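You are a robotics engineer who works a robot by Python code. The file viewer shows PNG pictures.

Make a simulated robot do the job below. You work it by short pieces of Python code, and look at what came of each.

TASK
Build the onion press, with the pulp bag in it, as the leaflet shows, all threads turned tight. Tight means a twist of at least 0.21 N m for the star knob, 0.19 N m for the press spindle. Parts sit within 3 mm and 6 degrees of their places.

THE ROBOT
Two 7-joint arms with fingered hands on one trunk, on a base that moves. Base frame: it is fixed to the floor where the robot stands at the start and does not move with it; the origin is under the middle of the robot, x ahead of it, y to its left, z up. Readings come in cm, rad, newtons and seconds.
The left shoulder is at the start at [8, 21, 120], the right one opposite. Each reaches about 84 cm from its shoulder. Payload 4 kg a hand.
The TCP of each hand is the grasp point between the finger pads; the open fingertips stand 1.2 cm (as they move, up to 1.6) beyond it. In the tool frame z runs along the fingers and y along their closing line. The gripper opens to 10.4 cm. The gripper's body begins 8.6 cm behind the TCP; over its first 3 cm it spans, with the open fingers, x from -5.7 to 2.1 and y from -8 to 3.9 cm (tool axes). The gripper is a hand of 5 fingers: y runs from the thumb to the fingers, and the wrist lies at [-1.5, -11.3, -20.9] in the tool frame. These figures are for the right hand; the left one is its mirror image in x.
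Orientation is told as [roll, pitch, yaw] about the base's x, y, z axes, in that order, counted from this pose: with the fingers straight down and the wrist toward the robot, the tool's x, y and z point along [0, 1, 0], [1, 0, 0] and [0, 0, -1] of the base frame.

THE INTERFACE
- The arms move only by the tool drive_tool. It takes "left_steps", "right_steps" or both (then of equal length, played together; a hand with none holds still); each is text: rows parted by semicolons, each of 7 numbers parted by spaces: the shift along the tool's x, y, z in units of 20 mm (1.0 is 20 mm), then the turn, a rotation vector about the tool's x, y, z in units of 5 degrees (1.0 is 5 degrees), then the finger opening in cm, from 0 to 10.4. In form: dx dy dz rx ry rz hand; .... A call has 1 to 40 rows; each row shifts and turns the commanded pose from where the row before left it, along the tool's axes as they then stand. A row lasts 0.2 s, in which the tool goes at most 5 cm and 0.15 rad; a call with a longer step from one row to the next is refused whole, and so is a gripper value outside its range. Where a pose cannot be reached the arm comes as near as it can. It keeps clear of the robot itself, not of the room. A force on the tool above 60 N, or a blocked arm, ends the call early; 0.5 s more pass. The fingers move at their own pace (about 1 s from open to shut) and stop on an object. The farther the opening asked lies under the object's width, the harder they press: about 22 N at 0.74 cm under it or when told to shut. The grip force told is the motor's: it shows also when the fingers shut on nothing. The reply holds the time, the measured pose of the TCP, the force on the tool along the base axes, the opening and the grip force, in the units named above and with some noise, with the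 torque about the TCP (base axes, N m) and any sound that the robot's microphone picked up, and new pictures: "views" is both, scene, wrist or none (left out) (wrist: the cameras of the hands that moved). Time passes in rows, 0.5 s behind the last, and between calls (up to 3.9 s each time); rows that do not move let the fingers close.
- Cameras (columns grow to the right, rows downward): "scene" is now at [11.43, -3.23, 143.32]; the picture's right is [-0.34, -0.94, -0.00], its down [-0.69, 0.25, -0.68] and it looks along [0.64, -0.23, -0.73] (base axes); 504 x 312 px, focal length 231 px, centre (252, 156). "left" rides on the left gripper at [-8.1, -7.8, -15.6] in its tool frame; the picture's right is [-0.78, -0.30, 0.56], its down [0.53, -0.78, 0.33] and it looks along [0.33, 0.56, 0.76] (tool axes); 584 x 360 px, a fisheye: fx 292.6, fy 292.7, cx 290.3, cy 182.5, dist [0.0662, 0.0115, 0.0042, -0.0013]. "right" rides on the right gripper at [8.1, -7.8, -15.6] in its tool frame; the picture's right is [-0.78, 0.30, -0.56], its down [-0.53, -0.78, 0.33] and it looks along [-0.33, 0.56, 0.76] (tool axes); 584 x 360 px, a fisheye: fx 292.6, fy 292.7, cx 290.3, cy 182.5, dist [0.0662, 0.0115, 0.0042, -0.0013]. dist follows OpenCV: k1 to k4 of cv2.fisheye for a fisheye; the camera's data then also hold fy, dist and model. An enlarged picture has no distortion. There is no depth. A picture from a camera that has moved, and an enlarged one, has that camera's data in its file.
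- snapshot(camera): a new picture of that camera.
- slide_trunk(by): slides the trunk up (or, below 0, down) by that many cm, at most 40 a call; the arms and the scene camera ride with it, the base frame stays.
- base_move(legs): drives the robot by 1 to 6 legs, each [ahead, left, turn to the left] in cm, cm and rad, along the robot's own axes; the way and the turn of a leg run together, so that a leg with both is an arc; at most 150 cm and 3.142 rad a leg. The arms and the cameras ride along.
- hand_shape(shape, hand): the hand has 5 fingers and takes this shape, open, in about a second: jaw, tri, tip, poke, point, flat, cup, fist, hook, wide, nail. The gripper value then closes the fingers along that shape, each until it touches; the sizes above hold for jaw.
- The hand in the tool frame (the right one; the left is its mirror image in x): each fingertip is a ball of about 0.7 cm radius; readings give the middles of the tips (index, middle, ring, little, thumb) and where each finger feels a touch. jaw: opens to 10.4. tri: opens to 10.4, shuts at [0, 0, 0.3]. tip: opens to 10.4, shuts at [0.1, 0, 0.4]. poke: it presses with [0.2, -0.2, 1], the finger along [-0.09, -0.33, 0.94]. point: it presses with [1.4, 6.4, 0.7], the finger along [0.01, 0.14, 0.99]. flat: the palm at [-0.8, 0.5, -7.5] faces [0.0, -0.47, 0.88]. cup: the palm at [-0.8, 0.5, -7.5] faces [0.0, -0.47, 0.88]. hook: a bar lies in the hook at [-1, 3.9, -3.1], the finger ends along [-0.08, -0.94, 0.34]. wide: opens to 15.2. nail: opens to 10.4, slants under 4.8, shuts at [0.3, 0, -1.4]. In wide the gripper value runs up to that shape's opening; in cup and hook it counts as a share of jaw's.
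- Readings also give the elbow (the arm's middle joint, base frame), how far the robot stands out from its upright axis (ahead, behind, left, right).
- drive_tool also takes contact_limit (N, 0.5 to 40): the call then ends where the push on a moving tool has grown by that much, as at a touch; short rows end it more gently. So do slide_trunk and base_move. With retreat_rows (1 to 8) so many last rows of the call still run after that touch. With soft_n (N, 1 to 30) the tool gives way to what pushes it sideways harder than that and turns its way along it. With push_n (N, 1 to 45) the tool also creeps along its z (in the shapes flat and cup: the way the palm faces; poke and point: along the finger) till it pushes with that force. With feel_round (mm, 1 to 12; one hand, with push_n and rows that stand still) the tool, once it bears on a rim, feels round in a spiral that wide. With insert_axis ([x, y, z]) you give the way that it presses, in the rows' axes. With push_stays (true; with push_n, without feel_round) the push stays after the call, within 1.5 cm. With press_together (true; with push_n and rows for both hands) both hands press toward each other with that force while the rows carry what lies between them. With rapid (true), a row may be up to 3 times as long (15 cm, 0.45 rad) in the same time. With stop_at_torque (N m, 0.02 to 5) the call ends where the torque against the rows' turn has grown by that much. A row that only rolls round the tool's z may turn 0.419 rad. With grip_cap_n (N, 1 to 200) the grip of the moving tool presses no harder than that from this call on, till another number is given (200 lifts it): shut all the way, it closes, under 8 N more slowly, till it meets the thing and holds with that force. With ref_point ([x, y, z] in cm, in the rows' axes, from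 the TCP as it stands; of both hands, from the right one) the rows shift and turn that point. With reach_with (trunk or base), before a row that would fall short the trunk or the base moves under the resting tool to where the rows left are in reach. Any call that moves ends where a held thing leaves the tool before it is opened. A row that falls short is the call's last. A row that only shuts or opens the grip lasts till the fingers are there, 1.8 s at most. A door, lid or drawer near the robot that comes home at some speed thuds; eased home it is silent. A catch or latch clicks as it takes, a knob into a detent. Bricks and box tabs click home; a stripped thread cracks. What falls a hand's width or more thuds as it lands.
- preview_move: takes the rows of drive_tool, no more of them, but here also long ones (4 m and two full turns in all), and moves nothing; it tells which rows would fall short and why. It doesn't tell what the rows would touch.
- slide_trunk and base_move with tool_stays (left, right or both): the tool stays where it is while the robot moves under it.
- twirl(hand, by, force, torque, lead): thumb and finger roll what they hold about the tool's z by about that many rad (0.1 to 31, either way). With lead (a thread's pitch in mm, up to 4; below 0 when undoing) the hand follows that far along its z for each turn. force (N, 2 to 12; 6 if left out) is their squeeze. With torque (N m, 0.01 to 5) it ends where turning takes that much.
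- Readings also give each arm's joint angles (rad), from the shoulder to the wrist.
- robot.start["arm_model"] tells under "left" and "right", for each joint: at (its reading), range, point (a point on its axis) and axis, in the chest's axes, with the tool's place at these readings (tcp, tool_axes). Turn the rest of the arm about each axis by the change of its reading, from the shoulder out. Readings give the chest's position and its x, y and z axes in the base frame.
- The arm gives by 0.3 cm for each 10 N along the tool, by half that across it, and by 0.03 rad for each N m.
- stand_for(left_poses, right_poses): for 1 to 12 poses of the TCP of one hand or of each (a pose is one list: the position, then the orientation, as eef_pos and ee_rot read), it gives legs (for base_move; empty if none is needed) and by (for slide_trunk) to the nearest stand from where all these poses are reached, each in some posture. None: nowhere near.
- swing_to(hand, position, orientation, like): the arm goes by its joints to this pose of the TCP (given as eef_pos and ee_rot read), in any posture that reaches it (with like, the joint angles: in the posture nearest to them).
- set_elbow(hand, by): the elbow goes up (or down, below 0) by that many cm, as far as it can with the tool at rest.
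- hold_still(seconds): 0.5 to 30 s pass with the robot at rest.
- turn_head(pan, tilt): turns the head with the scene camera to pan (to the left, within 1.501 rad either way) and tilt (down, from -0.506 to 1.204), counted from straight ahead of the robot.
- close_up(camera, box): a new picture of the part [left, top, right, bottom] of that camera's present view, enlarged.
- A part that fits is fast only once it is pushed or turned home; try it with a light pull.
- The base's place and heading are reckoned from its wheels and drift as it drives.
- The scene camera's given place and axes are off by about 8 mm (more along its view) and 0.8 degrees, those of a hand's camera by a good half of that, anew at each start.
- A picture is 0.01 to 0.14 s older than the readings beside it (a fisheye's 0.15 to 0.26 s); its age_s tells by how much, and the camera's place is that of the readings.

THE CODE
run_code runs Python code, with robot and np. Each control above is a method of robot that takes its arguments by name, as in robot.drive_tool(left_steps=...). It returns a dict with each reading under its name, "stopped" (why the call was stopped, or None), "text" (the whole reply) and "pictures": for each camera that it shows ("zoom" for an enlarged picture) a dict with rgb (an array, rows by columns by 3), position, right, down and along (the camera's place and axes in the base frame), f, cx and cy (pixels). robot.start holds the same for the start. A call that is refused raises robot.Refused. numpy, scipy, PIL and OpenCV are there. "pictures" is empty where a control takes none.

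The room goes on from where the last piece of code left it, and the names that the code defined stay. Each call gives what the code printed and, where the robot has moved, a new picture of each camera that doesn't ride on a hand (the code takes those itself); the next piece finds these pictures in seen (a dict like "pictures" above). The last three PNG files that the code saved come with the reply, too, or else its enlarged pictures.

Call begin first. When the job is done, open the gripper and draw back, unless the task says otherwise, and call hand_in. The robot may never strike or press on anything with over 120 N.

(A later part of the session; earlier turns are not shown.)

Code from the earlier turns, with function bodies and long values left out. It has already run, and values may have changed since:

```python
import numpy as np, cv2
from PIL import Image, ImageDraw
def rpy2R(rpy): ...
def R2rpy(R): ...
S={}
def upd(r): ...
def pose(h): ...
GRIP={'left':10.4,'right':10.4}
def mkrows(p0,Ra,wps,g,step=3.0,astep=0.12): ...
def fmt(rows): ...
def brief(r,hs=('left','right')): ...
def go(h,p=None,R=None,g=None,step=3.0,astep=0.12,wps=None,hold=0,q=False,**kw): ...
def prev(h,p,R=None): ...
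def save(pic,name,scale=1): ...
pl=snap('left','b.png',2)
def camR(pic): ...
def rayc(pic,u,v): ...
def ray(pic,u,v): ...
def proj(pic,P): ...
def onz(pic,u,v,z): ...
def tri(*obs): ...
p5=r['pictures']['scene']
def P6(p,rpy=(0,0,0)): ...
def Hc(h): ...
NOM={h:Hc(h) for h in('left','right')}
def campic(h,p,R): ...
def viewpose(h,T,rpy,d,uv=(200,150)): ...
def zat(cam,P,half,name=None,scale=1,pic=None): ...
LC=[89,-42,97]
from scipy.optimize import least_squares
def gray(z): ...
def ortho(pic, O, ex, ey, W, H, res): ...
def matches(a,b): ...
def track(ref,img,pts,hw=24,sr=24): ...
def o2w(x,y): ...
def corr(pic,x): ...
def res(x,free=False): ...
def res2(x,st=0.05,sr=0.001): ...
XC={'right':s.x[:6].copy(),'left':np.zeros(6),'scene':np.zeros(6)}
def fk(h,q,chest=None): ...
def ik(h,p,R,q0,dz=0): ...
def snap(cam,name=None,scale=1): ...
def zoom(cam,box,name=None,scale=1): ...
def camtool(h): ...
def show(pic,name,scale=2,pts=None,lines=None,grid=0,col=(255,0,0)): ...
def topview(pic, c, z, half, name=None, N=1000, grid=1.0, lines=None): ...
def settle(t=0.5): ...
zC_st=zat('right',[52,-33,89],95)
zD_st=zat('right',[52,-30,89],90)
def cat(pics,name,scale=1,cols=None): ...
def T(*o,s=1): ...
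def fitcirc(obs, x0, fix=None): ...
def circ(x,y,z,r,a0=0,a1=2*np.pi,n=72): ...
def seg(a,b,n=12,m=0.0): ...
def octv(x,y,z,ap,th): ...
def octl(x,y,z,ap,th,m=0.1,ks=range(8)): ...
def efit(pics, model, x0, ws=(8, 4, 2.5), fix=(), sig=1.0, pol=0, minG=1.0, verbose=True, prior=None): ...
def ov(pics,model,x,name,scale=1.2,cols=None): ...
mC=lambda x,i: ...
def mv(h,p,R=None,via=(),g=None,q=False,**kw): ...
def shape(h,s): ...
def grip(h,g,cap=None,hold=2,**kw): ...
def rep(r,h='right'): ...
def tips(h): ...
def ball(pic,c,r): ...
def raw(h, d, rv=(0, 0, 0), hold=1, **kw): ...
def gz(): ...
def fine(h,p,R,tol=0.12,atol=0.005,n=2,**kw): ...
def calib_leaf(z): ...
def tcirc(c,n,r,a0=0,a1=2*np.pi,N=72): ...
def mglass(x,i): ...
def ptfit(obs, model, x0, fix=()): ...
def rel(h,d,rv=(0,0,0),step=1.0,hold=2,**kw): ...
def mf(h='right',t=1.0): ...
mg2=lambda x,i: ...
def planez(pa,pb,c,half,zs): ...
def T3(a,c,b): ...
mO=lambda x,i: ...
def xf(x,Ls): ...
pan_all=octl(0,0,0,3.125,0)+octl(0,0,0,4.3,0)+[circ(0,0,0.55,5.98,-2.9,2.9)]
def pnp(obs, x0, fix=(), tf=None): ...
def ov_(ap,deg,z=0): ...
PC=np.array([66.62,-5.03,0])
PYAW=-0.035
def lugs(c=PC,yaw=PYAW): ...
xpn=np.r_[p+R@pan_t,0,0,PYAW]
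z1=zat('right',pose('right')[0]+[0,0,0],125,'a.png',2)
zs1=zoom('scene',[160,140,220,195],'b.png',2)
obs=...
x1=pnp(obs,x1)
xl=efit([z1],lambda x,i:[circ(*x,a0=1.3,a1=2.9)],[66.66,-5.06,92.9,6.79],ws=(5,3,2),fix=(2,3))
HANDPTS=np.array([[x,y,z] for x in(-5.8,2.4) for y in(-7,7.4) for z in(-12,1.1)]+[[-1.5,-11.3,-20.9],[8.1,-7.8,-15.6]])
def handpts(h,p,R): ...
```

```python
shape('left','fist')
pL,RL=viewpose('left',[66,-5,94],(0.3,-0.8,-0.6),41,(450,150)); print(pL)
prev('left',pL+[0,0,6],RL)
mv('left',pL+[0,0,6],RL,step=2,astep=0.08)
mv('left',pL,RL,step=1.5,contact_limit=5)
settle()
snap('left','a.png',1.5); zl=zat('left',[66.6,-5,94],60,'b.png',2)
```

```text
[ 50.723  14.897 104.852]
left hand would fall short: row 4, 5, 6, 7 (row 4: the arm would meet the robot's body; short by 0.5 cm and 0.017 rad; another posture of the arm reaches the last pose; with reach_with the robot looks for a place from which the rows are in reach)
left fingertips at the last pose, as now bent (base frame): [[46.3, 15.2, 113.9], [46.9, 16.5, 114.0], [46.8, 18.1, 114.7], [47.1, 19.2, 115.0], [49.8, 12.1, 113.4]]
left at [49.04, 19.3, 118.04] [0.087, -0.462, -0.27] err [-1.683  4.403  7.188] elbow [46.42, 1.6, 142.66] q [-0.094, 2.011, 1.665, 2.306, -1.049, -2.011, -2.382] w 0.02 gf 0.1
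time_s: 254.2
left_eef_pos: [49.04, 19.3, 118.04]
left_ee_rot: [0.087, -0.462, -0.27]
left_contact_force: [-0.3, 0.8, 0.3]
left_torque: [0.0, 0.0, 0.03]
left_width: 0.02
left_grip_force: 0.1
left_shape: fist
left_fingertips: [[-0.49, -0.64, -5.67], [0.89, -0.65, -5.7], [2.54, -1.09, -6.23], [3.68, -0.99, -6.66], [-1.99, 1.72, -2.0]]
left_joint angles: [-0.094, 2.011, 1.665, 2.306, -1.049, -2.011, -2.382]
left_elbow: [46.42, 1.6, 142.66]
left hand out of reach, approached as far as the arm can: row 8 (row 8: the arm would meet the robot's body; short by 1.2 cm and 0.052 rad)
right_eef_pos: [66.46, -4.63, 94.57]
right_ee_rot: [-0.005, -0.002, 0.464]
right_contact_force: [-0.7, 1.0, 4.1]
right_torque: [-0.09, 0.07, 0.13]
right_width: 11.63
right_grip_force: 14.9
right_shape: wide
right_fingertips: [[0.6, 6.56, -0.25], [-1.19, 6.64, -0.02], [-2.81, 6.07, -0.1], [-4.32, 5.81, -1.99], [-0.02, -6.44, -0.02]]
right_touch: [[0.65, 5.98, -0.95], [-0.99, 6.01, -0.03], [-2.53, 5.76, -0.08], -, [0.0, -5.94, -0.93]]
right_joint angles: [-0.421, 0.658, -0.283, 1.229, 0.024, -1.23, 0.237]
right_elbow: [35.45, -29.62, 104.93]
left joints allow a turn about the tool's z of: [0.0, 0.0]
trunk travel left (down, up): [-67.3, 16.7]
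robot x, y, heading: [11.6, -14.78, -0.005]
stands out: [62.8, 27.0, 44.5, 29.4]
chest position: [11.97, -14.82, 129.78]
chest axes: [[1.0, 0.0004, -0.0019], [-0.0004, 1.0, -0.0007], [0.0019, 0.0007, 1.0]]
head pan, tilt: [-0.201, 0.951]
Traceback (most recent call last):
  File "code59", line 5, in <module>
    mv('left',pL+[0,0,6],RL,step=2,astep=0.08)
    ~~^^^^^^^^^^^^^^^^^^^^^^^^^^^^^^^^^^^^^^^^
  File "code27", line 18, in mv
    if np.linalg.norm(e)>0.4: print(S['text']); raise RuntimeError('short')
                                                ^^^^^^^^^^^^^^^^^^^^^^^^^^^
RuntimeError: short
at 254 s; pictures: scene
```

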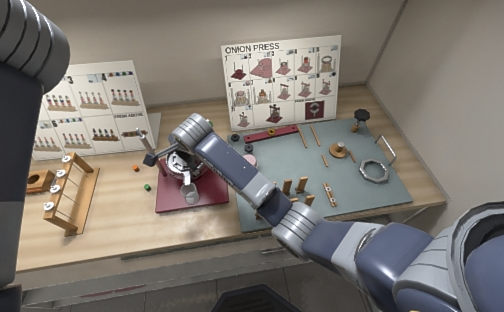

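```python
GRIP['left']=0
r=go('left',[46,28,124],rpy2R([0,0,0]),step=2.5); 
QL=np.array([-1.1,1.05,0.95,1.84,-0.87,-1.62,-0.32])
for pp,rp in [([46,30,120],[0,-0.3,-0.4]),(pL,R2rpy(RL)),([50,22,110],[0,-0.6,-0.6]),([50,18,108],[0,-0.7,-0.4])]:
    for seed in (QL,np.array([-1.6,0.3,1.0,2.2,-0.9,-1.0,0.5])):
        q,e,pts_=ik('left',np.array(pp,float),rpy2R(rp),seed); print(pp,rp,q,round(e,2),pts_[3])
```

```text
t=255.7 stop=None
 left p=[45.9, 28.03, 124.24] rpy=[-0.005, 0.001, 0.005] F=[0.9, 0.3, 0.0] T=[0.02, 0.02, 0.0] w=0.02 gf=0.2
[46, 30, 120] [0, -0.3, -0.4] [ 0.324  2.135  1.764  1.806 -1.452 -1.987 -2.352] 0.0 [ 44.247  12.819 146.171]
[46, 30, 120] [0, -0.3, -0.4] [ 1.44   0.894 -0.263  1.806  1.452 -1.987 -0.529] 0.0 [ 22.157  28.598 109.452]
[ 50.723  14.897 104.852] [ 0.3 -0.8 -0.6] [-0.701  0.564  2.169  2.068  1.059 -1.987 -1.674] 0.0 [ 31.695  -5.684 105.098]
[ 50.723  14.897 104.852] [ 0.3 -0.8 -0.6] [-0.107 -0.426  0.884  2.068  1.667 -1.061 -1.487] 0.0 [  6.138   6.418 103.033]
[50, 22, 110] [0, -0.6, -0.6] [ 0.858  0.389  0.327  1.851  1.311 -1.987 -0.999] 0.0 [ 26.57   13.38  101.322]
[50, 22, 110] [0, -0.6, -0.6] [-1.33  -0.514  2.275  1.851  1.64  -1.57  -0.958] 0.0 [ 15.047  19.382 103.021]
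[50, 18, 108] [0, -0.7, -0.4] [-0.253  0.372  1.587  2.07   1.098 -1.987 -1.17 ] 0.0 [ 29.869   1.84  101.898]
[50, 18, 108] [0, -0.7, -0.4] [-0.832 -0.099  1.898  2.07   1.405 -1.551 -1.024] 0.0 [16.816  6.947 99.904]
at 256 s; pictures: scene
```

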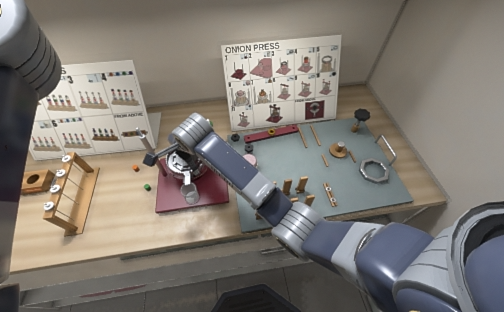

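```python
QN=np.array([1.1,1.05,-0.95,1.84,0.87,-1.62,0.32])
for pp,rp in [([48,30,118],[0,-0.3,-0.4]),(pL,R2rpy(RL)),([50,22,110],[0,-0.6,-0.6]),([50,18,108],[0,-0.7,-0.4])]:
    q,e,pts_=ik('left',np.array(pp,float),rpy2R(rp),QN); print(pp,rp,q,round(e,2),pts_[3])
q,e,pts_=ik('left',np.array([48,30,120.]),rpy2R([0,-0.3,-0.4]),QN)
try:
    r=upd(robot.swing_to(hand='left',position=[48,30,120],orientation=[0,-0.3,-0.4],like=[float(x) for x in q])); brief(r); print(r['left_joint angles'],r['left_elbow'])
    prev('left',pL,RL)
except robot.Refused as e: print(e)
```

```text
[48, 30, 118] [0, -0.3, -0.4] [ 1.559  0.893 -0.495  1.792  1.488 -1.81  -0.563] 0.0 [ 19.099  28.812 109.558]
[ 50.723  14.897 104.852] [ 0.3 -0.8 -0.6] [ 1.479 -0.244 -0.35   2.068  1.375 -1.551 -1.512] 0.0 [ 18.28   -2.449 101.191]
[50, 22, 110] [0, -0.6, -0.6] [ 1.581  0.423 -0.556  1.851  1.537 -1.708 -0.956] 0.0 [ 18.62   17.285 101.738]
[50, 18, 108] [0, -0.7, -0.4] [ 1.596  0.038 -0.486  2.071  1.361 -1.625 -1.038] 0.0 [18.873  5.872 99.778]
it found no way there; nothing moved
at 256 s; pictures: scene
```

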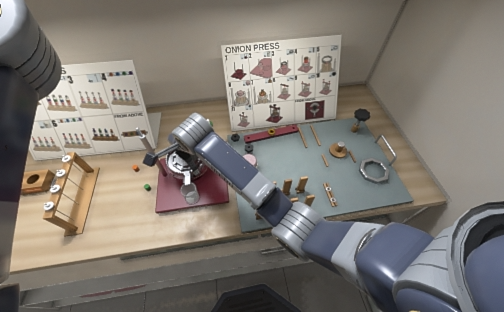

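```python
done=False
for pp,rp in [([46,40,122],[0,-0.3,0.0]),([46,45,120],[0,-0.6,0.3]),([44,35,122],[0,-0.8,0.3])]:
    q,e,pts_=ik('left',np.array(pp,float),rpy2R(rp),QN)
    try:
        r=upd(robot.swing_to(hand='left',position=pp,orientation=rp,like=[float(x) for x in q])); brief(r); print(r['left_joint angles'],r['left_elbow']); done=True; break
    except robot.Refused as e: print(pp,e)
if not done:
    r=upd(robot.set_elbow(hand='left',by=-25)); brief(r); print(r['left_joint angles'],r['left_elbow'])
```

```text
t=257.3 stop=None
 left p=[46.12, 39.94, 121.92] rpy=[0.002, -0.302, -0.001] F=[-0.4, 0.8, -1.2] T=[0.05, 0.02, -0.01] w=0.02 gf=0.1
 right p=[66.46, -4.61, 94.57] rpy=[-0.006, -0.002, 0.462] F=[-1.9, 0.6, 4.4] T=[-0.01, 0.01, 0.04] w=11.61 gf=14.9
[0.452, 1.915, 1.553, 1.67, -1.047, -1.998, -1.932] [46.14, 16.9, 139.96]
at 257 s; pictures: scene
```

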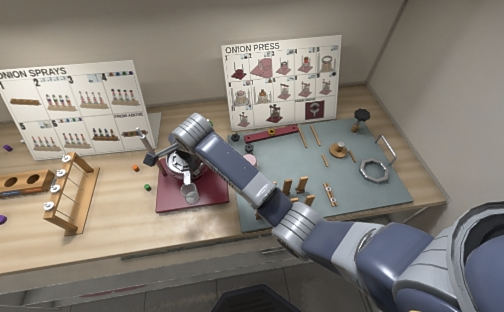

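```python
r=prev('left',[56,42,126],rpy2R([0,-1.0,0.3]))
if 'every row' in r['text']:
    r=go('left',[56,42,126],rpy2R([0,-1.0,0.3]),step=2.5); print(r['left_joint angles'],r['left_elbow'])
    q,e,pts_=ik('left',np.array([55,40,124.]),rpy2R([0,-0.9,0.2]),QN); print(q,pts_[3])
    try:
        r=upd(robot.swing_to(hand='left',position=[55,40,124],orientation=[0,-0.9,0.2],like=[float(x) for x in q])); brief(r); print(r['left_joint angles'],r['left_elbow'])
    except robot.Refused as e: print(e)
```

```text
every row is in reach
left fingertips at the last pose, as now bent (base frame): [[51.1, 40.1, 128.6], [50.7, 41.4, 128.6], [49.6, 42.7, 128.6], [48.9, 43.8, 128.8], [55.8, 40.0, 128.6]]
t=259.1 stop=None
 left p=[55.88, 42.04, 126.01] rpy=[-0.013, -0.996, 0.314] F=[0.1, -0.1, 0.8] T=[-0.01, 0.0, -0.01] w=0.02 gf=0.1
[0.321, 1.943, 1.939, 1.859, -0.29, -1.756, -1.997] [46.44, 13.18, 141.0]
[ 1.572  0.644 -0.476  1.866  1.215 -1.034 -0.5  ] [ 18.855  23.114 104.648]
t=260.8 stop=None
 left p=[54.95, 39.98, 123.84] rpy=[0.004, -0.9, 0.196] F=[0.0, 0.3, -0.1] T=[0.0, 0.02, 0.0] w=0.02 gf=0.1
 right p=[66.44, -4.63, 94.53] rpy=[-0.005, -0.004, 0.46] F=[-2.3, -0.3, 4.0] T=[0.04, -0.08, 0.04] w=11.72 gf=15.2
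[0.274, 1.456, 1.545, 1.857, 0.101, -1.93, -1.522] [48.94, 12.44, 126.3]
at 261 s; pictures: scene
```

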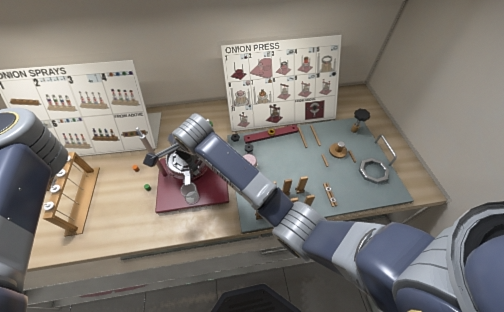

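```python
r=upd(robot.set_elbow(hand='left',by=-22)); brief(r,('left',)); print(r['left_joint angles'],r['left_elbow'])
q,e,pts_=ik('left',np.array([53,36,120.]),rpy2R([0,-0.8,0.0]),QN); print(q,pts_[3])
try:
    r=upd(robot.swing_to(hand='left',position=[53,36,120],orientation=[0,-0.8,0.0],like=[float(x) for x in q])); brief(r,('left',)); print(r['left_joint angles'],r['left_elbow'])
except robot.Refused as e: print(e)
prev('left',pL+[0,0,5],RL)
```

```text
t=263.0 stop=None
 left p=[54.95, 39.98, 123.85] rpy=[0.002, -0.9, 0.196] F=[-0.3, 0.4, -0.4] T=[0.02, -0.01, 0.01] w=0.02 gf=0.1
[0.852, 0.639, 0.445, 1.855, 0.972, -1.421, -0.719] [31.44, 17.87, 104.9]
[ 1.591  0.585 -0.427  1.857  1.378 -1.274 -0.655] [ 18.743  21.526 103.627]
t=265.0 stop=None
 left p=[52.97, 36.04, 120.02] rpy=[-0.001, -0.8, -0.002] F=[-0.1, -0.7, 0.7] T=[0.0, 0.01, 0.02] w=0.02 gf=0.0
[1.574, 0.583, -0.401, 1.847, 1.379, -1.286, -0.665] [18.89, 21.09, 104.06]
every row is in reach
left fingertips at the last pose, as now bent (base frame): [[46.1, 15.4, 113.1], [46.5, 16.7, 113.3], [46.5, 18.4, 113.8], [46.6, 19.5, 114.3], [49.6, 12.6, 112.0]]
at 265 s; pictures: scene
```

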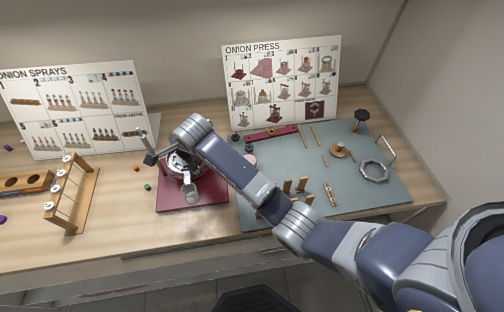

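```python
mv('left',pL+[0,0,5],RL,step=2,astep=0.08)
r=prev('left',pL,RL)
if 'every row' in r['text']: mv('left',pL,RL,step=1.5,contact_limit=5)
settle()
snap('left','a.png',1.5); zl=zat('left',[66.6,-5,94],60,'b.png',2)
```

```text
left at [50.67, 15.11, 109.88] [0.308, -0.801, -0.611] err [-0.053  0.213  0.028] elbow [18.68, 0.7, 100.24] q [1.503, -0.127, -0.396, 2.173, 1.396, -1.553, -1.297] w 0.02 gf 0.3
every row is in reach
left fingertips at the last pose, as now bent (base frame): [[46.1, 15.4, 108.1], [46.6, 16.8, 108.3], [46.5, 18.4, 108.9], [46.7, 19.6, 109.4], [49.7, 12.6, 107.1]]
left at [50.77, 14.89, 104.91] [0.299, -0.801, -0.598] err [ 0.047 -0.007  0.058] elbow [18.14, -2.78, 101.01] q [1.489, -0.229, -0.354, 2.061, 1.381, -1.557, -1.501] w 0.02 gf 0.1
at 273 s; pictures: scene, a.png, b.png
```

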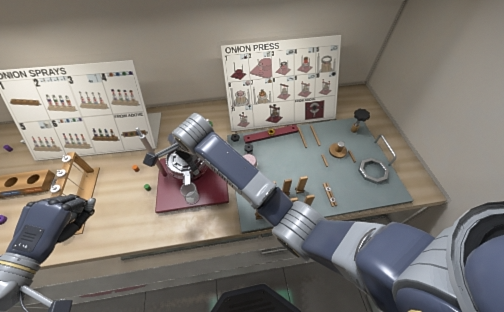

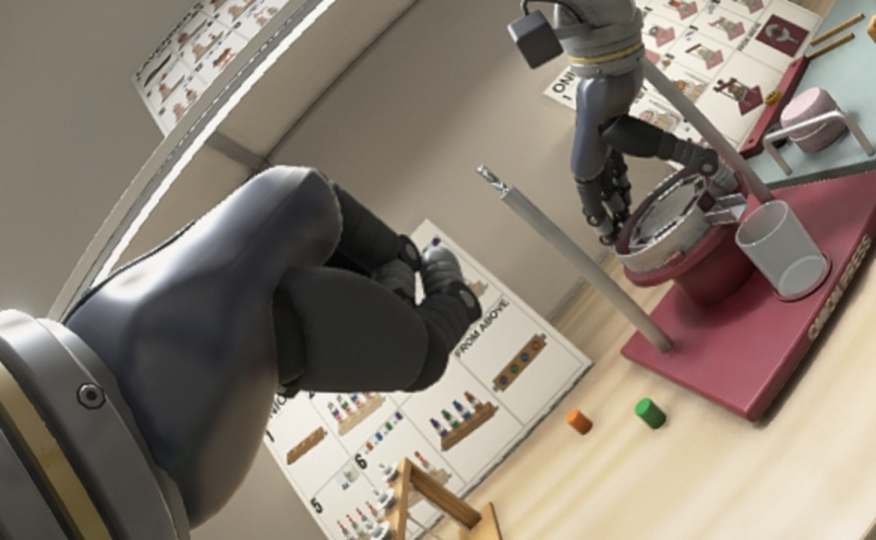

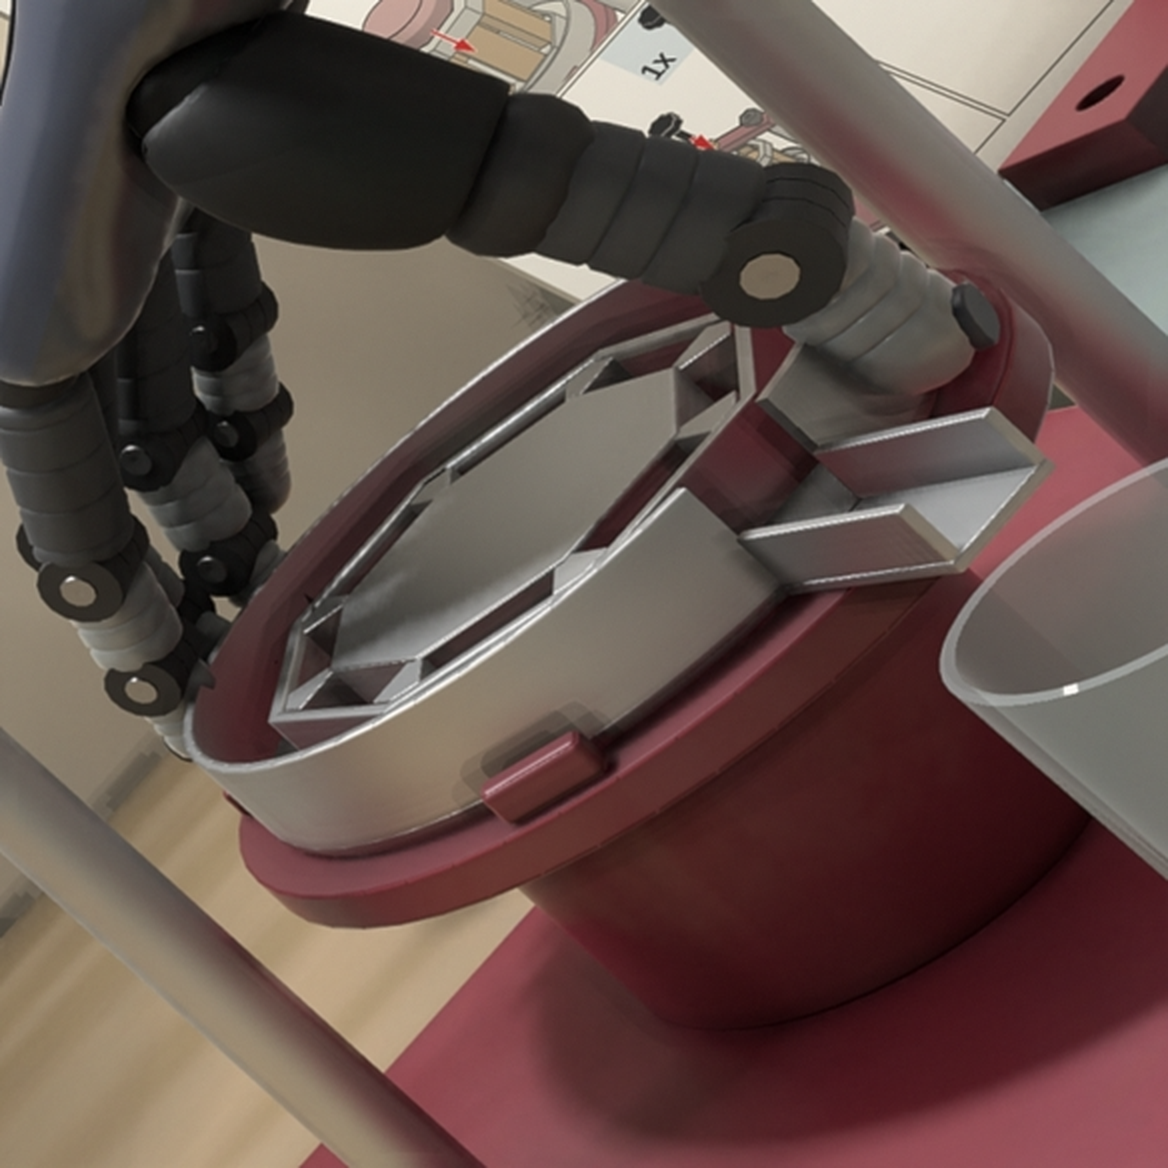

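```python
def upright(pic,P,half,N=800):
    # virtual level camera that looks at P; half = half width in cm at P
    o=np.array(pic['position']); d=np.array(P,float)-o; L=np.linalg.norm(d); d/=L
    rt=np.cross(d,[0,0,1.]); rt/=np.linalg.norm(rt); dn=np.cross(d,rt); f=N/2*L/half
    jj,ii=np.meshgrid(np.arange(N)+.5-N/2,np.arange(N)+.5-N/2)
    Q=o+d+(jj.reshape(-1,1)*rt+ii.reshape(-1,1)*dn)/f
    uv=(proj(pic,Q)-0.5).astype(np.float32).reshape(N,N,2)
    return dict(rgb=cv2.remap(pic['rgb'],uv[...,0],uv[...,1],cv2.INTER_CUBIC),position=o,right=rt,down=dn,along=d,f=f,cx=N/2,cy=N/2)
def look(cam,P,half,N=800,name=None,k=1.15):
    pic=snap(cam); L=np.linalg.norm(np.array(P,float)-pic['position'])
    hp=max(12,half/L*pic['f']*k*(1.65 if cam=='scene' else 1))
    u=upright(zat(cam,P,hp,pic=pic),P,half,N)
    if name: save(u,name)
    return u
u0=look('left',[66.6,-5,94],8.5)
r=raw('right',[0,0,0.1]); print(mf(t=0.5))
r=grip('right',12.3,cap=8); r=grip('right',13.2)
u1=look('left',[66.6,-5,94],8.5)
cat([u0,u1],'a.png')
```

```text
[-1.08  0.14  3.88]
right_eef_pos: [66.37, -4.75, 94.53] | right_ee_rot: [-0.005, -0.002, 0.46] | right_contact_force: [0.2, 0.9, 0.1] | right_mean force: [0.15, 0.14, -0.8] | right_torque: [0.02, 0.0, 0.01] | right_width: 12.36 | right_grip_force: 0.1 | right_fingertips: [[0.7, 6.86, -0.27], [-1.06, 6.85, -0.21], [-2.72, 6.87, -0.4], [-4.3, 6.65, -2.66], [-0.05, -6.91, -0.39]]
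right_eef_pos: [66.36, -4.76, 94.5] | right_ee_rot: [-0.005, -0.002, 0.46] | right_contact_force: [0.1, -0.5, 0.5] | right_mean force: [0.06, 0.01, -0.09] | right_torque: [-0.01, 0.0, 0.0] | right_width: 13.16 | right_grip_force: 0.1 | right_fingertips: [[0.74, 7.37, -0.61], [-1.03, 7.33, -0.42], [-2.67, 7.48, -0.86], [-4.28, 6.7, -2.67], [-0.02, -7.34, -0.68]]
at 278 s; pictures: scene, a.png
```

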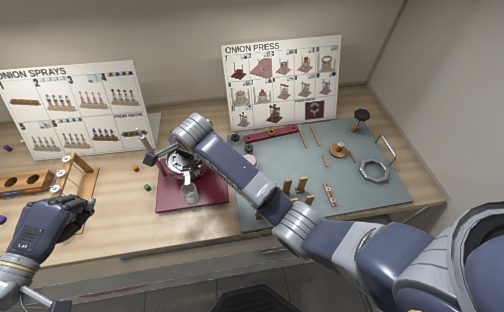

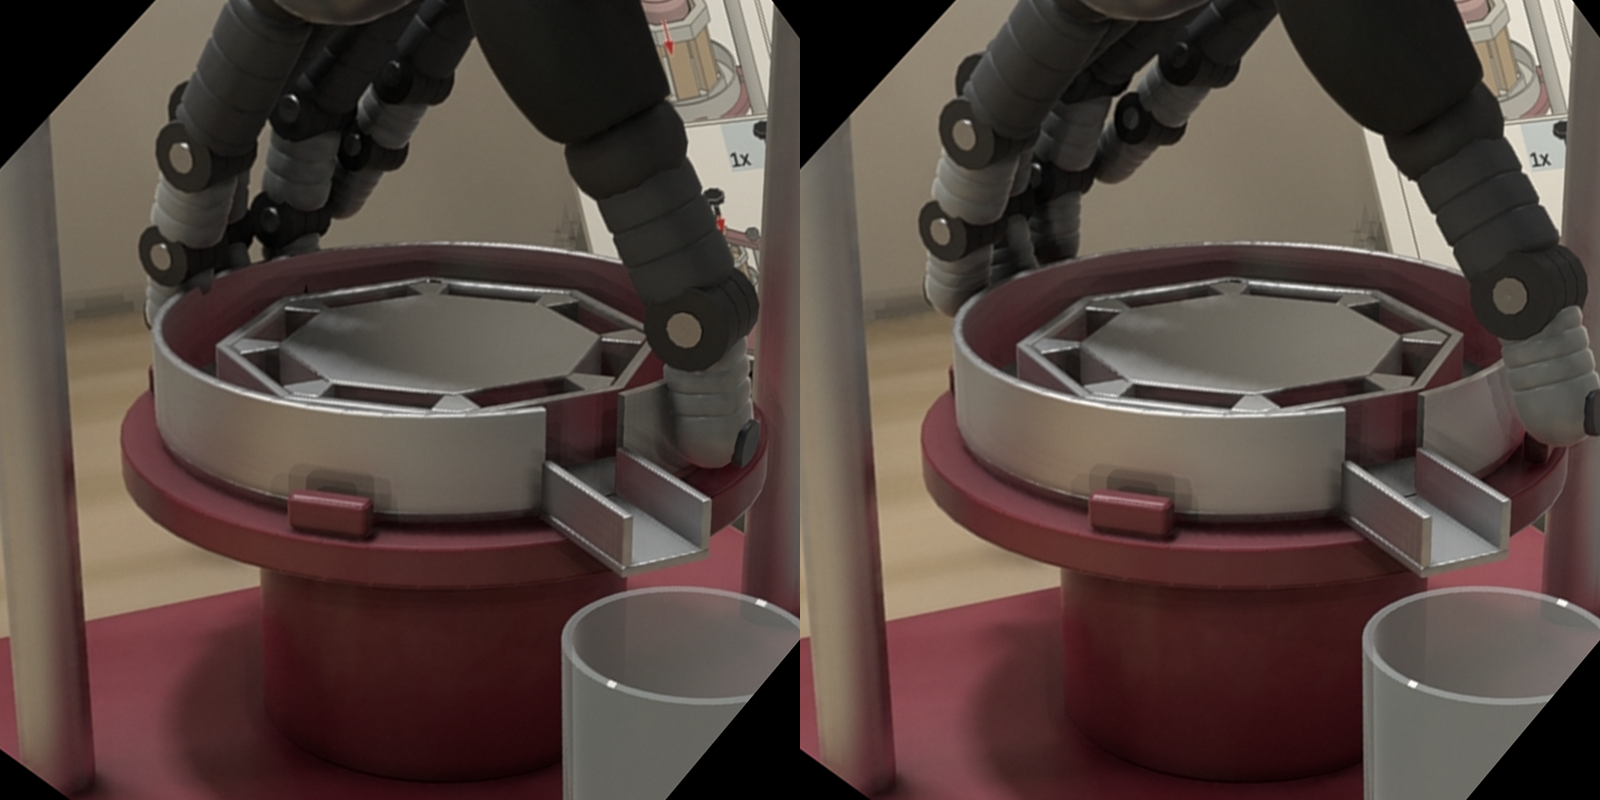

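```python
r=rel('right',[0,0,4],step=0.8,contact_limit=5); print(r['stopped'])
r=rel('right',[0,0,14],step=2); 
shape('right','tip')
mv('right',[62,-12,114],0.7,g=3); settle()
zF=zat('right',[66.6,-5,94.8],85)
mv('right',[71,-9,114],0.0); settle()
zG=zat('right',[66.6,-5,94.8],85)
xs=np.r_[66.62,-5.03,94.7,0,0,PYAW]
cat([show(z,None,1.5,lines=xf(xs,pan_all)+lugs(),col=(0,255,0)) for z in(zF,zG)],'a.png')
```

```text
None
right at [61.87, -12.0, 114.05] [-0.003, 0.005, 0.701] err [-0.13  0.    0.05] elbow [41.22, -30.15, 109.56] q [-0.284, 0.897, -0.187, 1.644, 0.305, -1.876, -0.061] w 2.98 gf 0.0
right at [71.04, -9.05, 113.97] [0.0, 0.003, -0.002] err [ 0.04 -0.05 -0.03] elbow [43.54, -25.52, 114.43] q [-0.433, 1.098, -0.237, 1.201, -0.14, -1.738, 0.543] w 2.98 gf 0.0
at 290 s; pictures: scene, a.png
```

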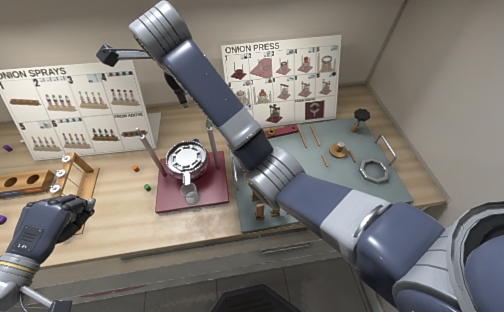

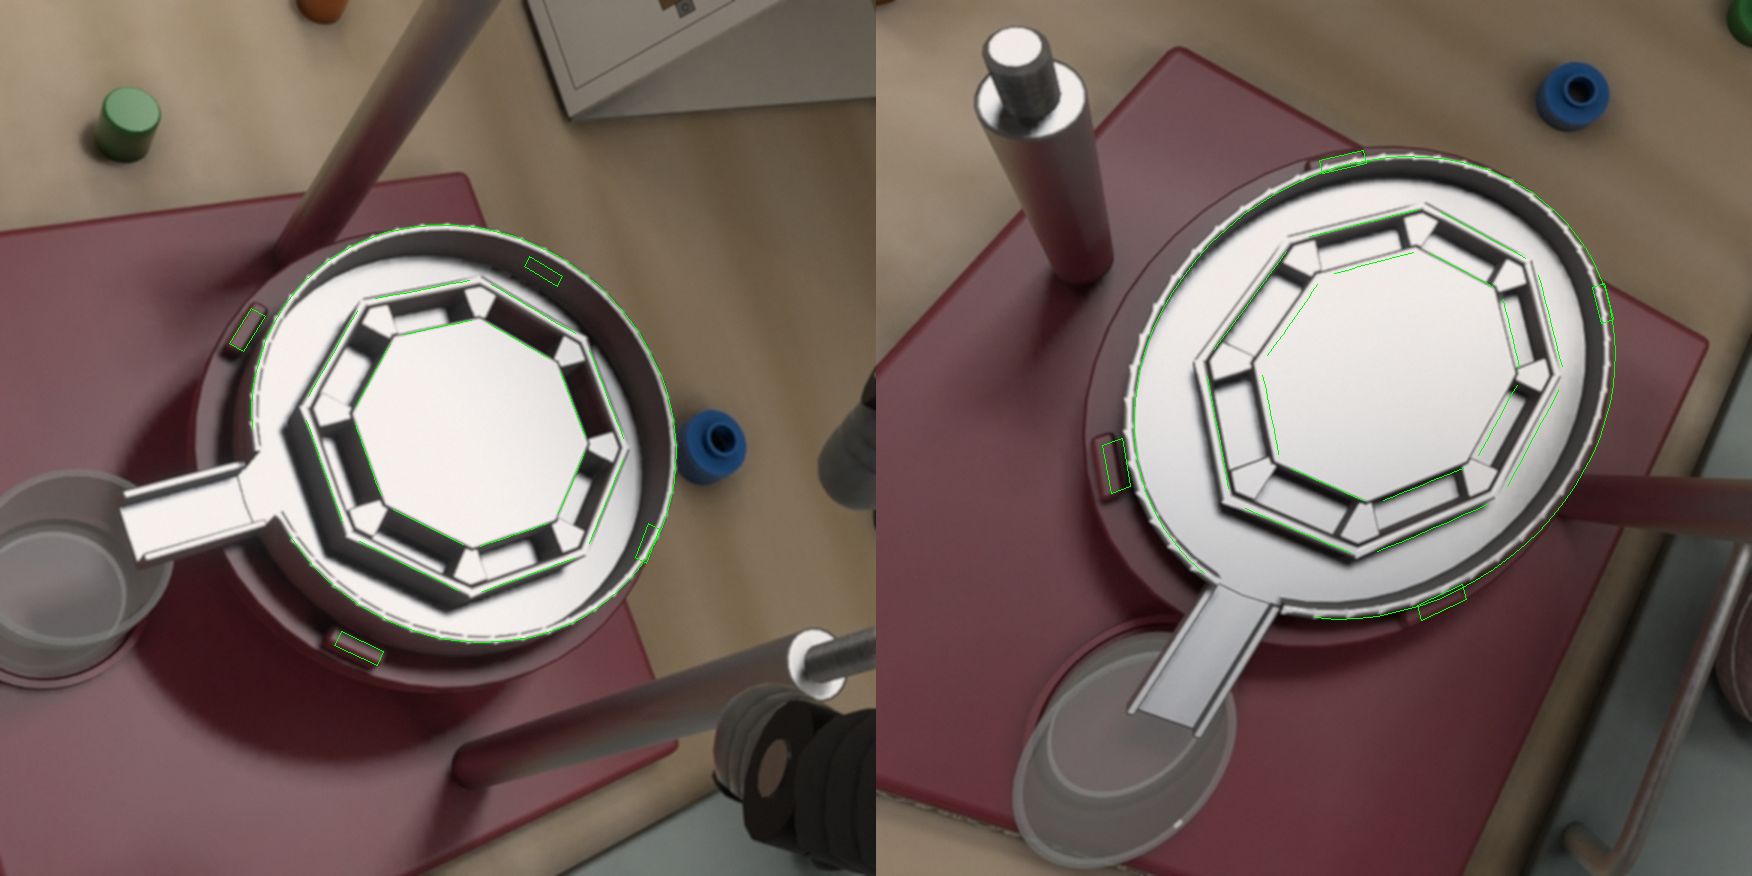

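```python
mI=lambda x,i:xf(x,octl(0,0,0,3.125,0))
for z in(zF,zG):
    a=efit([z],mI,xs,ws=(6,4,2),fix=(2,3,4)); b=efit([z],lambda x,i:[circ(*x,a0=1.9,a1=4.3)],[66.62,-5.03,92.9,6.79],ws=(6,3,2),fix=(2,3))
xpan=efit([zF,zG],lambda x,i:xf(x,octl(0,0,0,3.125,0)+[circ(0,0,0.55,6.0,-2.9,2.9)]),xs,ws=(6,4,2))
cat([zC_st,zD_st],'a.png',1.6)
uL=look('left',[66.6,-5,99],13,N=1000); show(uL,'b.png',1,lines=xf(xs,pan_all)+lugs()+[circ(PC[0],PC[1],92.9,6.79),circ(66.89,3.79,106.15,0.75),circ(66.26,-13.8,106.15,0.75),circ(57,-4.7,92.3,2.17)],col=(0,255,0))
```

```text
fit [66.635 -5.01  94.7    0.     0.    -0.034] n 80 med px 0.20 inl 0.96
fit [66.566 -4.993 92.9    6.79 ] n 62 med px 0.19 inl 0.98
fit [66.609 -4.837 94.7    0.     0.    -0.038] n 80 med px 0.62 inl 0.86
fit [66.527 -4.84  92.9    6.79 ] n 68 med px 0.29 inl 0.96
fit [66.678 -4.942 94.427  0.03   0.023 -0.053] n 265 med px 0.55 inl 0.80
at 290 s; pictures: a.png, b.png
```

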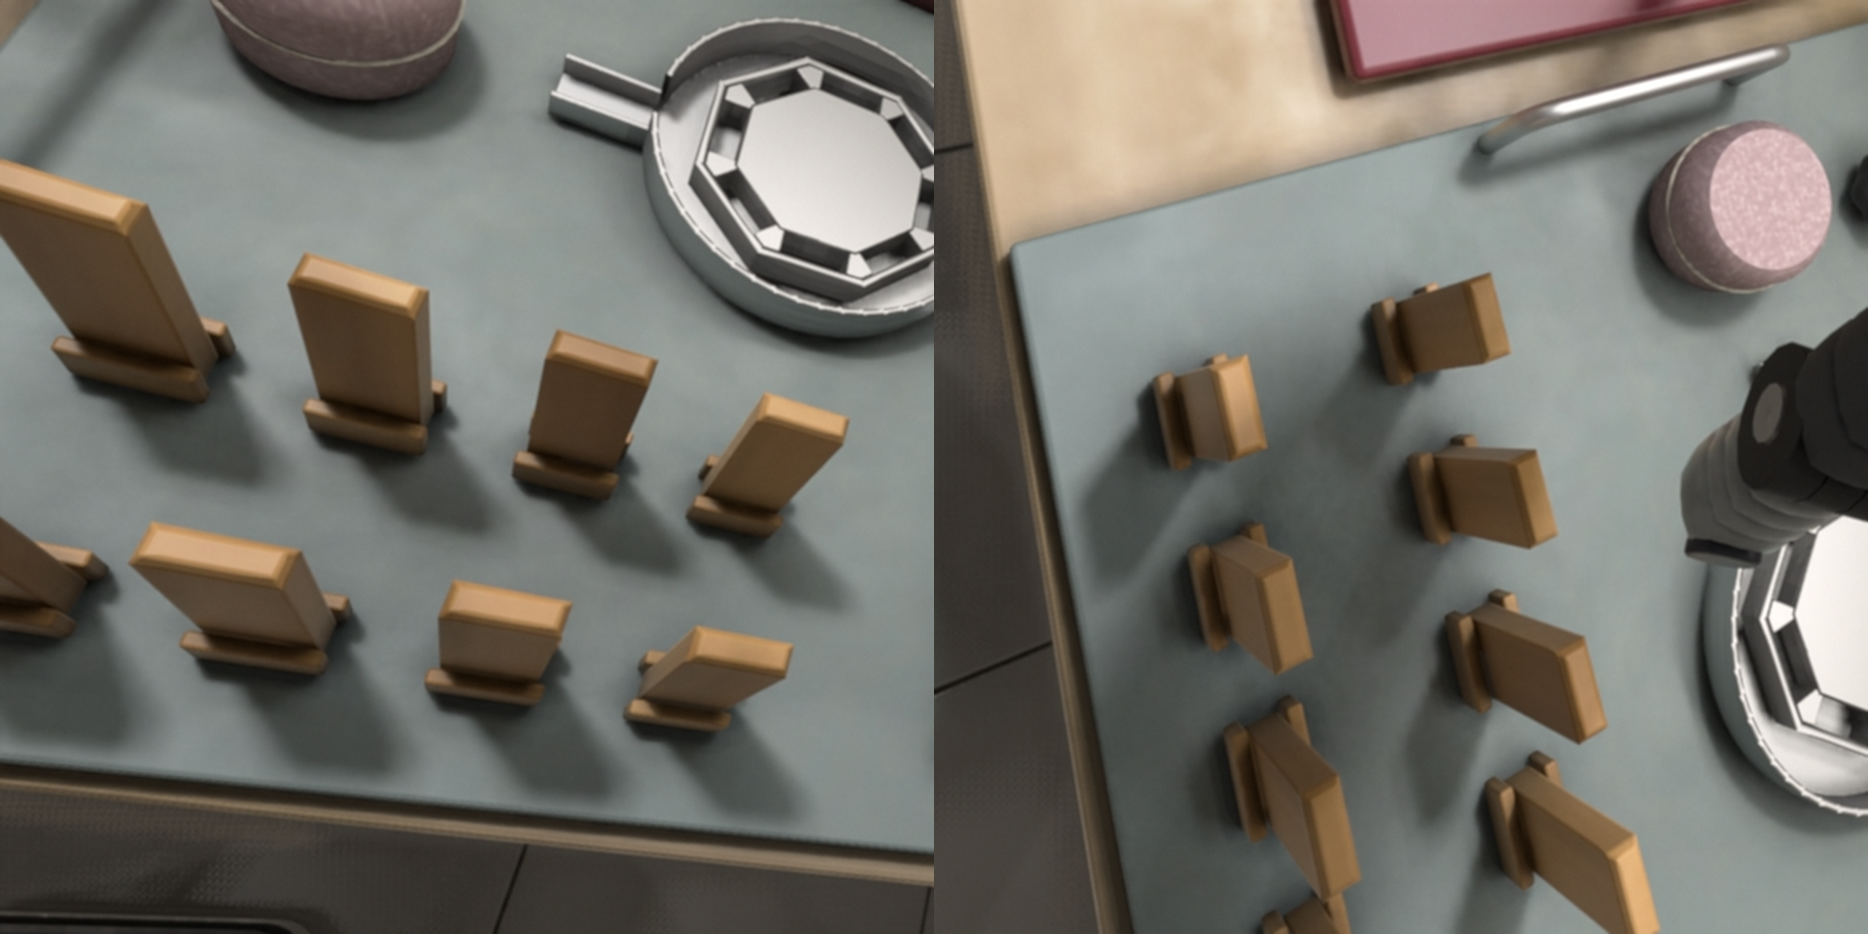

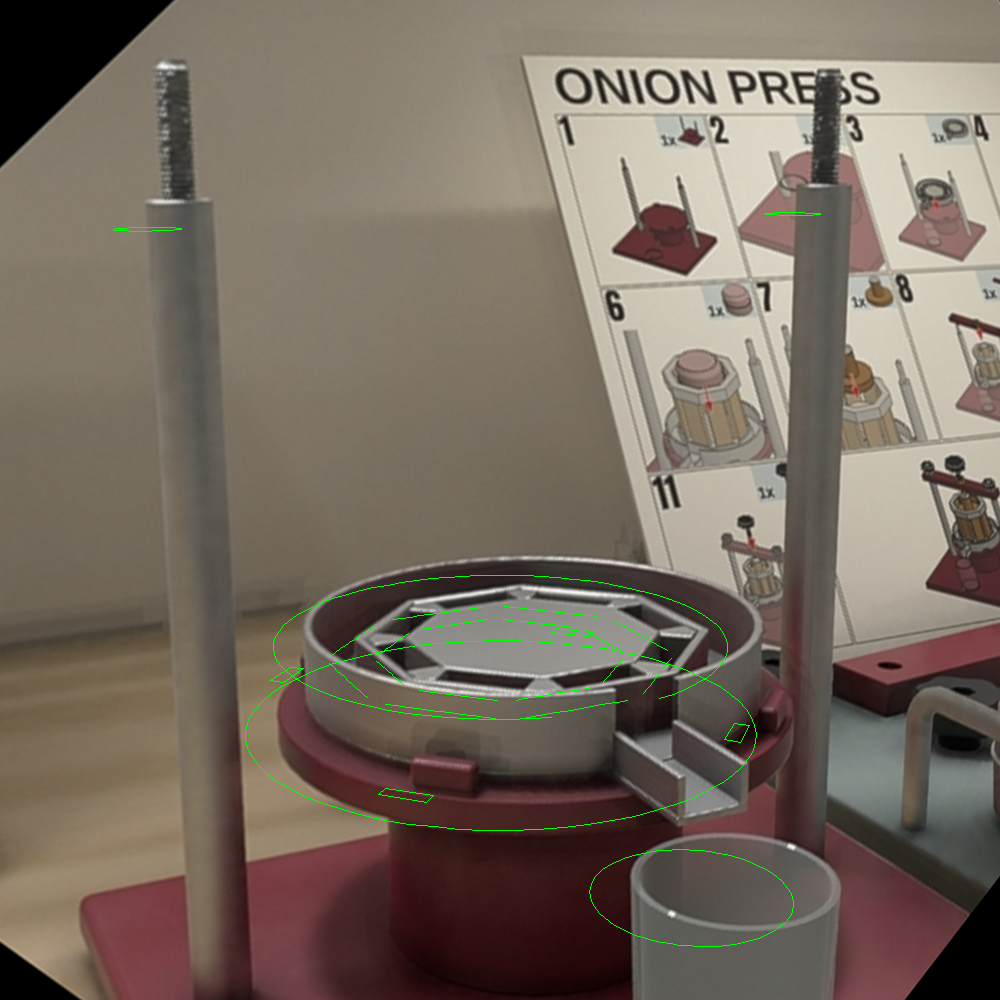

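```python
zl=zat('left',LC,70)
try:
    Pl,uvl=calib_leaf(zl); print(len(Pl))
except Exception as e: print(e); Pl=None
PT=np.array([[66.886,3.787,109.18],[66.26,-13.80,109.19],[66.9,3.788,106.15],[66.26,-13.8,106.15],lugs()[1][:4].mean(0),[57.0,-4.7,92.3]])
UV=np.array([[171,61],[829,70],[179,201],[825,186],[446,761],[736,881]])
def f(x):
    o=[(proj(corr(zl,x),Pl)-uvl).ravel()/0.6] if Pl is not None else []
    # upright picture shares the camera: rotate by the same correction
    q=corr(zl,x); dR=camR(q)@camR(zl).T; u=dict(uL); u['position']=q['position']; u['right'],u['down'],u['along']=(dR@camR(uL)).T
    o.append((proj(u,PT)-UV).ravel()/1.5*np.repeat([1,1,1,1,1,0.3],2)); o.append(x[:3]/0.6); return np.concatenate(o)
s=least_squares(f,np.zeros(6),loss='soft_l1'); print(s.x[:3],np.degrees(s.x[3:]),s.fun[-15:])
XC['left']=s.x
uL=look('left',[66.6,-5,96],8,N=1000); show(uL,'b.png',1,lines=xf(xs,pan_all)+lugs()+[circ(PC[0],PC[1],92.9,6.79)],col=(0,255,0))
def TS(c,d): return T((zC_st,c[0]/1.6,c[1]/1.6),(zD_st,(d[0]-934.4)/1.6,d[1]/1.6))
print('B2 corners',TS((290,284),(1520,462)),TS((414,318),(1534,547)),TS((429,290),(1556,537)),TS((306,255),(1535,450)))
print('F2 corners',TS((133,561),(1263,575)),TS((286,587),(1279,673)),TS((302,551),(1311,659)),TS((153,524),(1290,560)))
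```

```text
49
[0.109 0.986 0.706] [ 0.34  -0.132  0.327] [-0.204 -0.342 -0.139  0.393 -0.661  0.501 -0.498  0.911 -1.479  8.678  0.128 -1.908  0.182  1.644  1.176]
B2 corners [ 52.447 -27.647  94.719   0.131] [ 52.349 -29.714  94.679   0.018] [ 52.965 -29.748  94.775   0.042] [ 53.068 -27.599  94.592   0.009]
F2 corners [ 46.5   -27.512  94.735   0.036] [ 46.448 -29.619  94.528   0.025] [ 47.101 -29.636  94.702   0.039] [ 47.148 -27.487  94.651   0.021]
at 290 s; pictures: b.png
```

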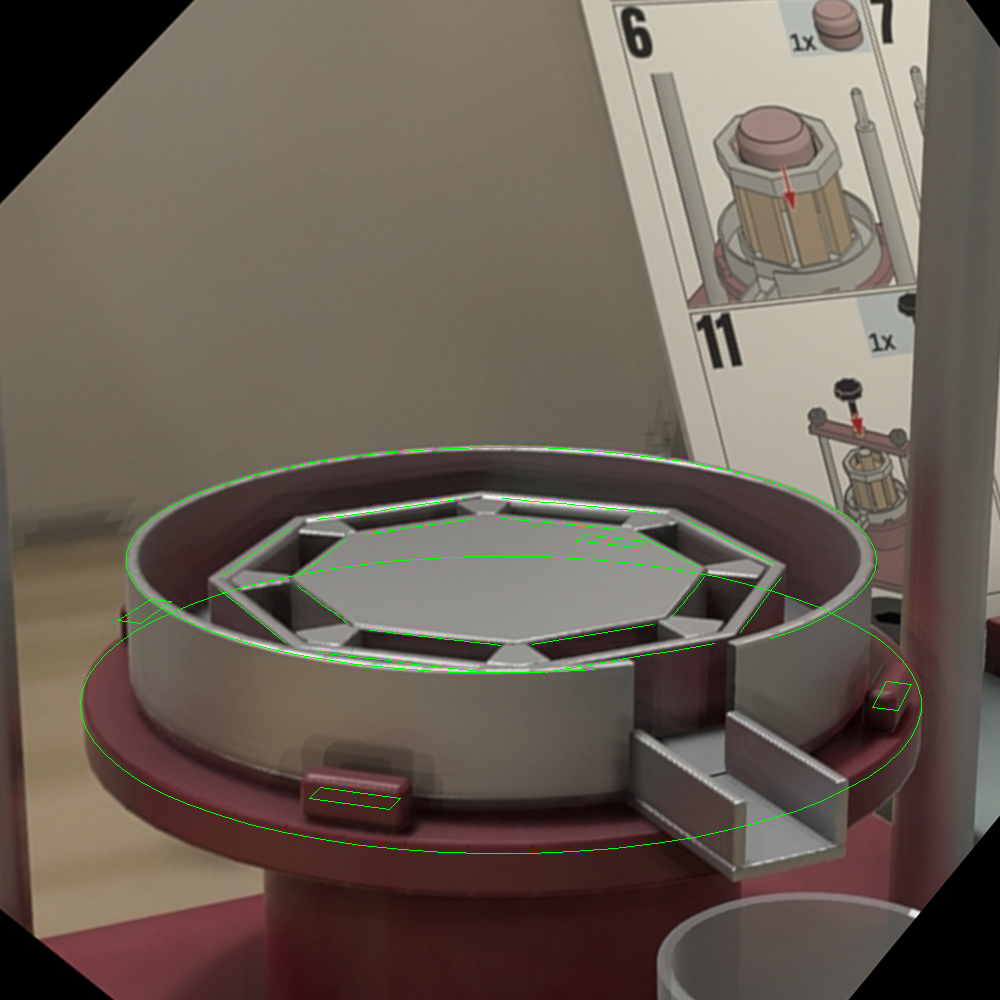

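```python
def toolgrid(u,h,plane):
    p,R=pose(h); im=show(u,None,1); d=ImageDraw.Draw(im)
    for a in range(-12,9,2):
        for b in range(-20,3,2):
            P=p+R@(np.array([0,a,b]) if plane=='x' else np.array([a,0,b])); x,y=proj(u,P)[0]; d.ellipse([x-1.5,y-1.5,x+1.5,y+1.5],fill=(0,255,0))
            if b==2: d.text((x-6,y+4),str(a),fill=(255,255,0))
            if a==8: d.text((x+4,y-5),str(b),fill=(255,255,0))
    return im
mv('right',[58,-24,104],0.62,via=[([58,-24,114],0.3)],g=1.0)
settle(); a=toolgrid(look('left',pose('right')[0]+[0,0,8],13),'right','x')
mv('right',[58,-24,104],-0.95)
settle(); b=toolgrid(look('left',pose('right')[0]+[0,0,8],13),'right','y')
cat([a,b],'a.png')
```

```text
right at [58.06, -23.96, 103.88] [0.002, 0.0, 0.618] err [ 0.06  0.04 -0.12] elbow [31.94, -42.79, 103.12] q [0.44, 0.534, -0.7, 1.95, 0.525, -1.672, -0.073] w 0.93 gf 0.1
right at [57.97, -23.99, 104.03] [0.004, -0.001, -0.947] err [-0.03  0.01  0.03] elbow [29.77, -23.9, 104.33] q [-0.833, 0.613, 0.326, 1.703, -0.944, -1.998, 0.962] w 0.93 gf 0.0
at 300 s; pictures: scene, a.png
```

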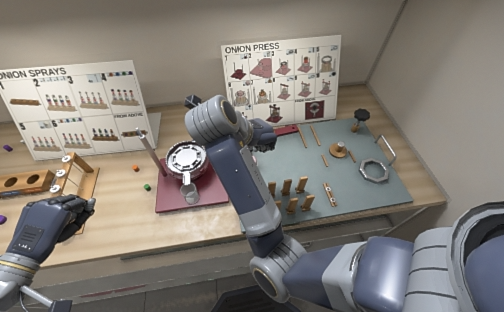

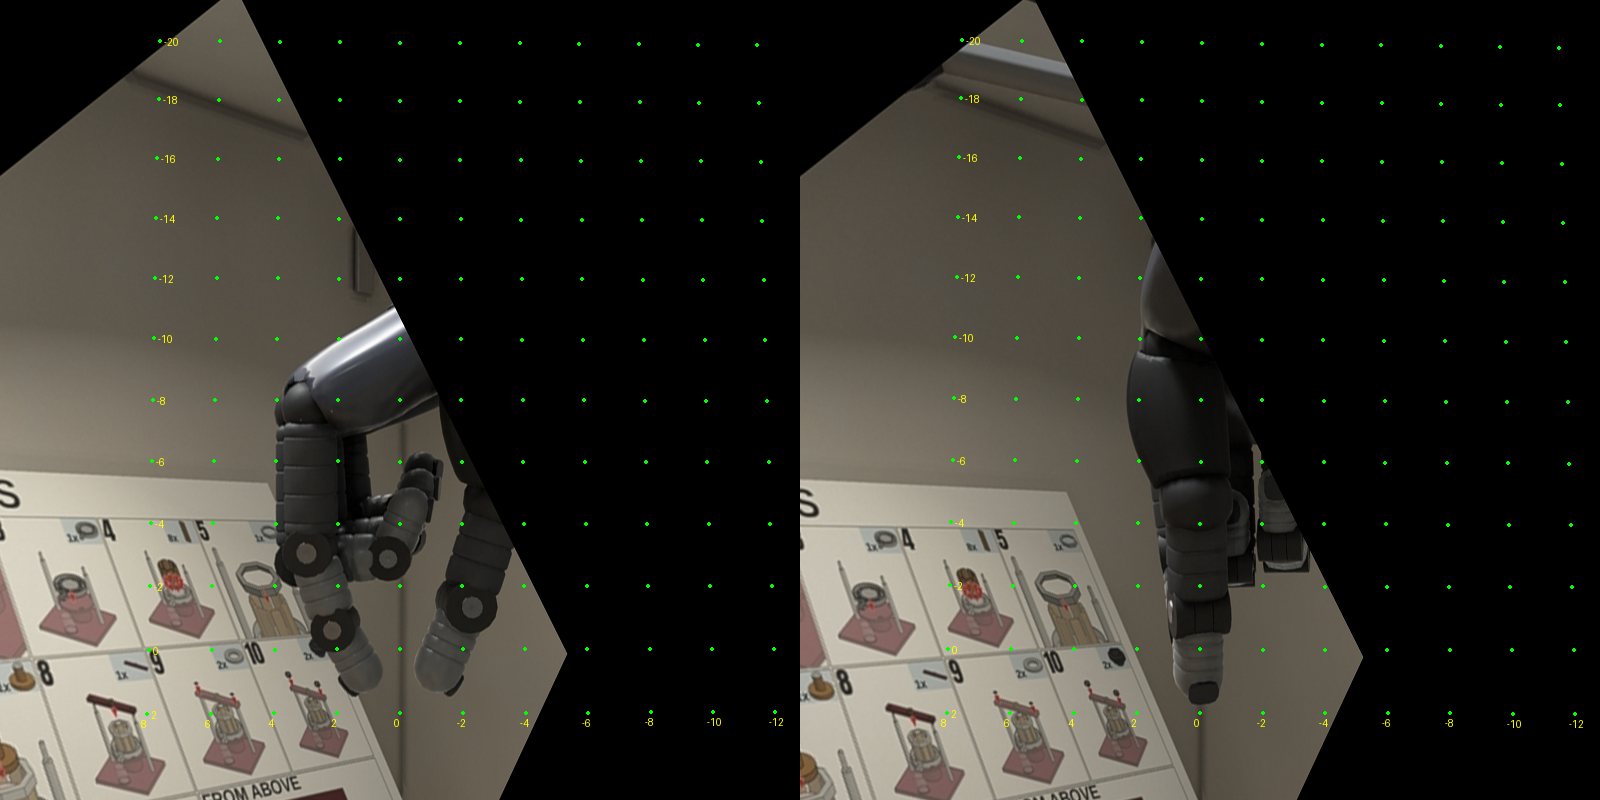

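```python
mv('right',[54,-40,106],0.15,via=[([56,-34,106],-0.2)],g=2.2); settle()
zS1=zat('right',[50,-26,92],75); zS2=zat('right',[50,-36,92],75)
SW,ST,SL=2.15,0.72,8.8
# stave frame: origin at the middle of the top face, x = normal, y = width, z up
def stave_top(w=SW,t=ST,z=0): 
    c=np.array([[-t/2,-w/2,z],[t/2,-w/2,z],[t/2,w/2,z],[-t/2,w/2,z]]); return [seg(c[k],c[(k+1)%4],6 if k%2 else 2,0.15) for k in range(4)]
G=[np.array([x+0.03*(y+28.6),y,94.72,0,0,-0.03]) for x in(52.72,46.8) for y in(-24.0,-28.65,-33.3,-37.95)]
cat([show(z,None,1.6,lines=sum([xf(g,stave_top()) for g in G],[]),col=(0,255,0)) for z in(zS1,zS2)],'a.png')
```

```text
right at [54.08, -39.98, 106.06] [-0.001, 0.001, 0.146] err [0.08 0.02 0.06] elbow [30.75, -31.2, 102.22] q [-0.283, 0.459, 0.677, 2.173, 0.052, -1.977, -0.536] w 2.14 gf 0.0
at 303 s; pictures: scene, a.png
```

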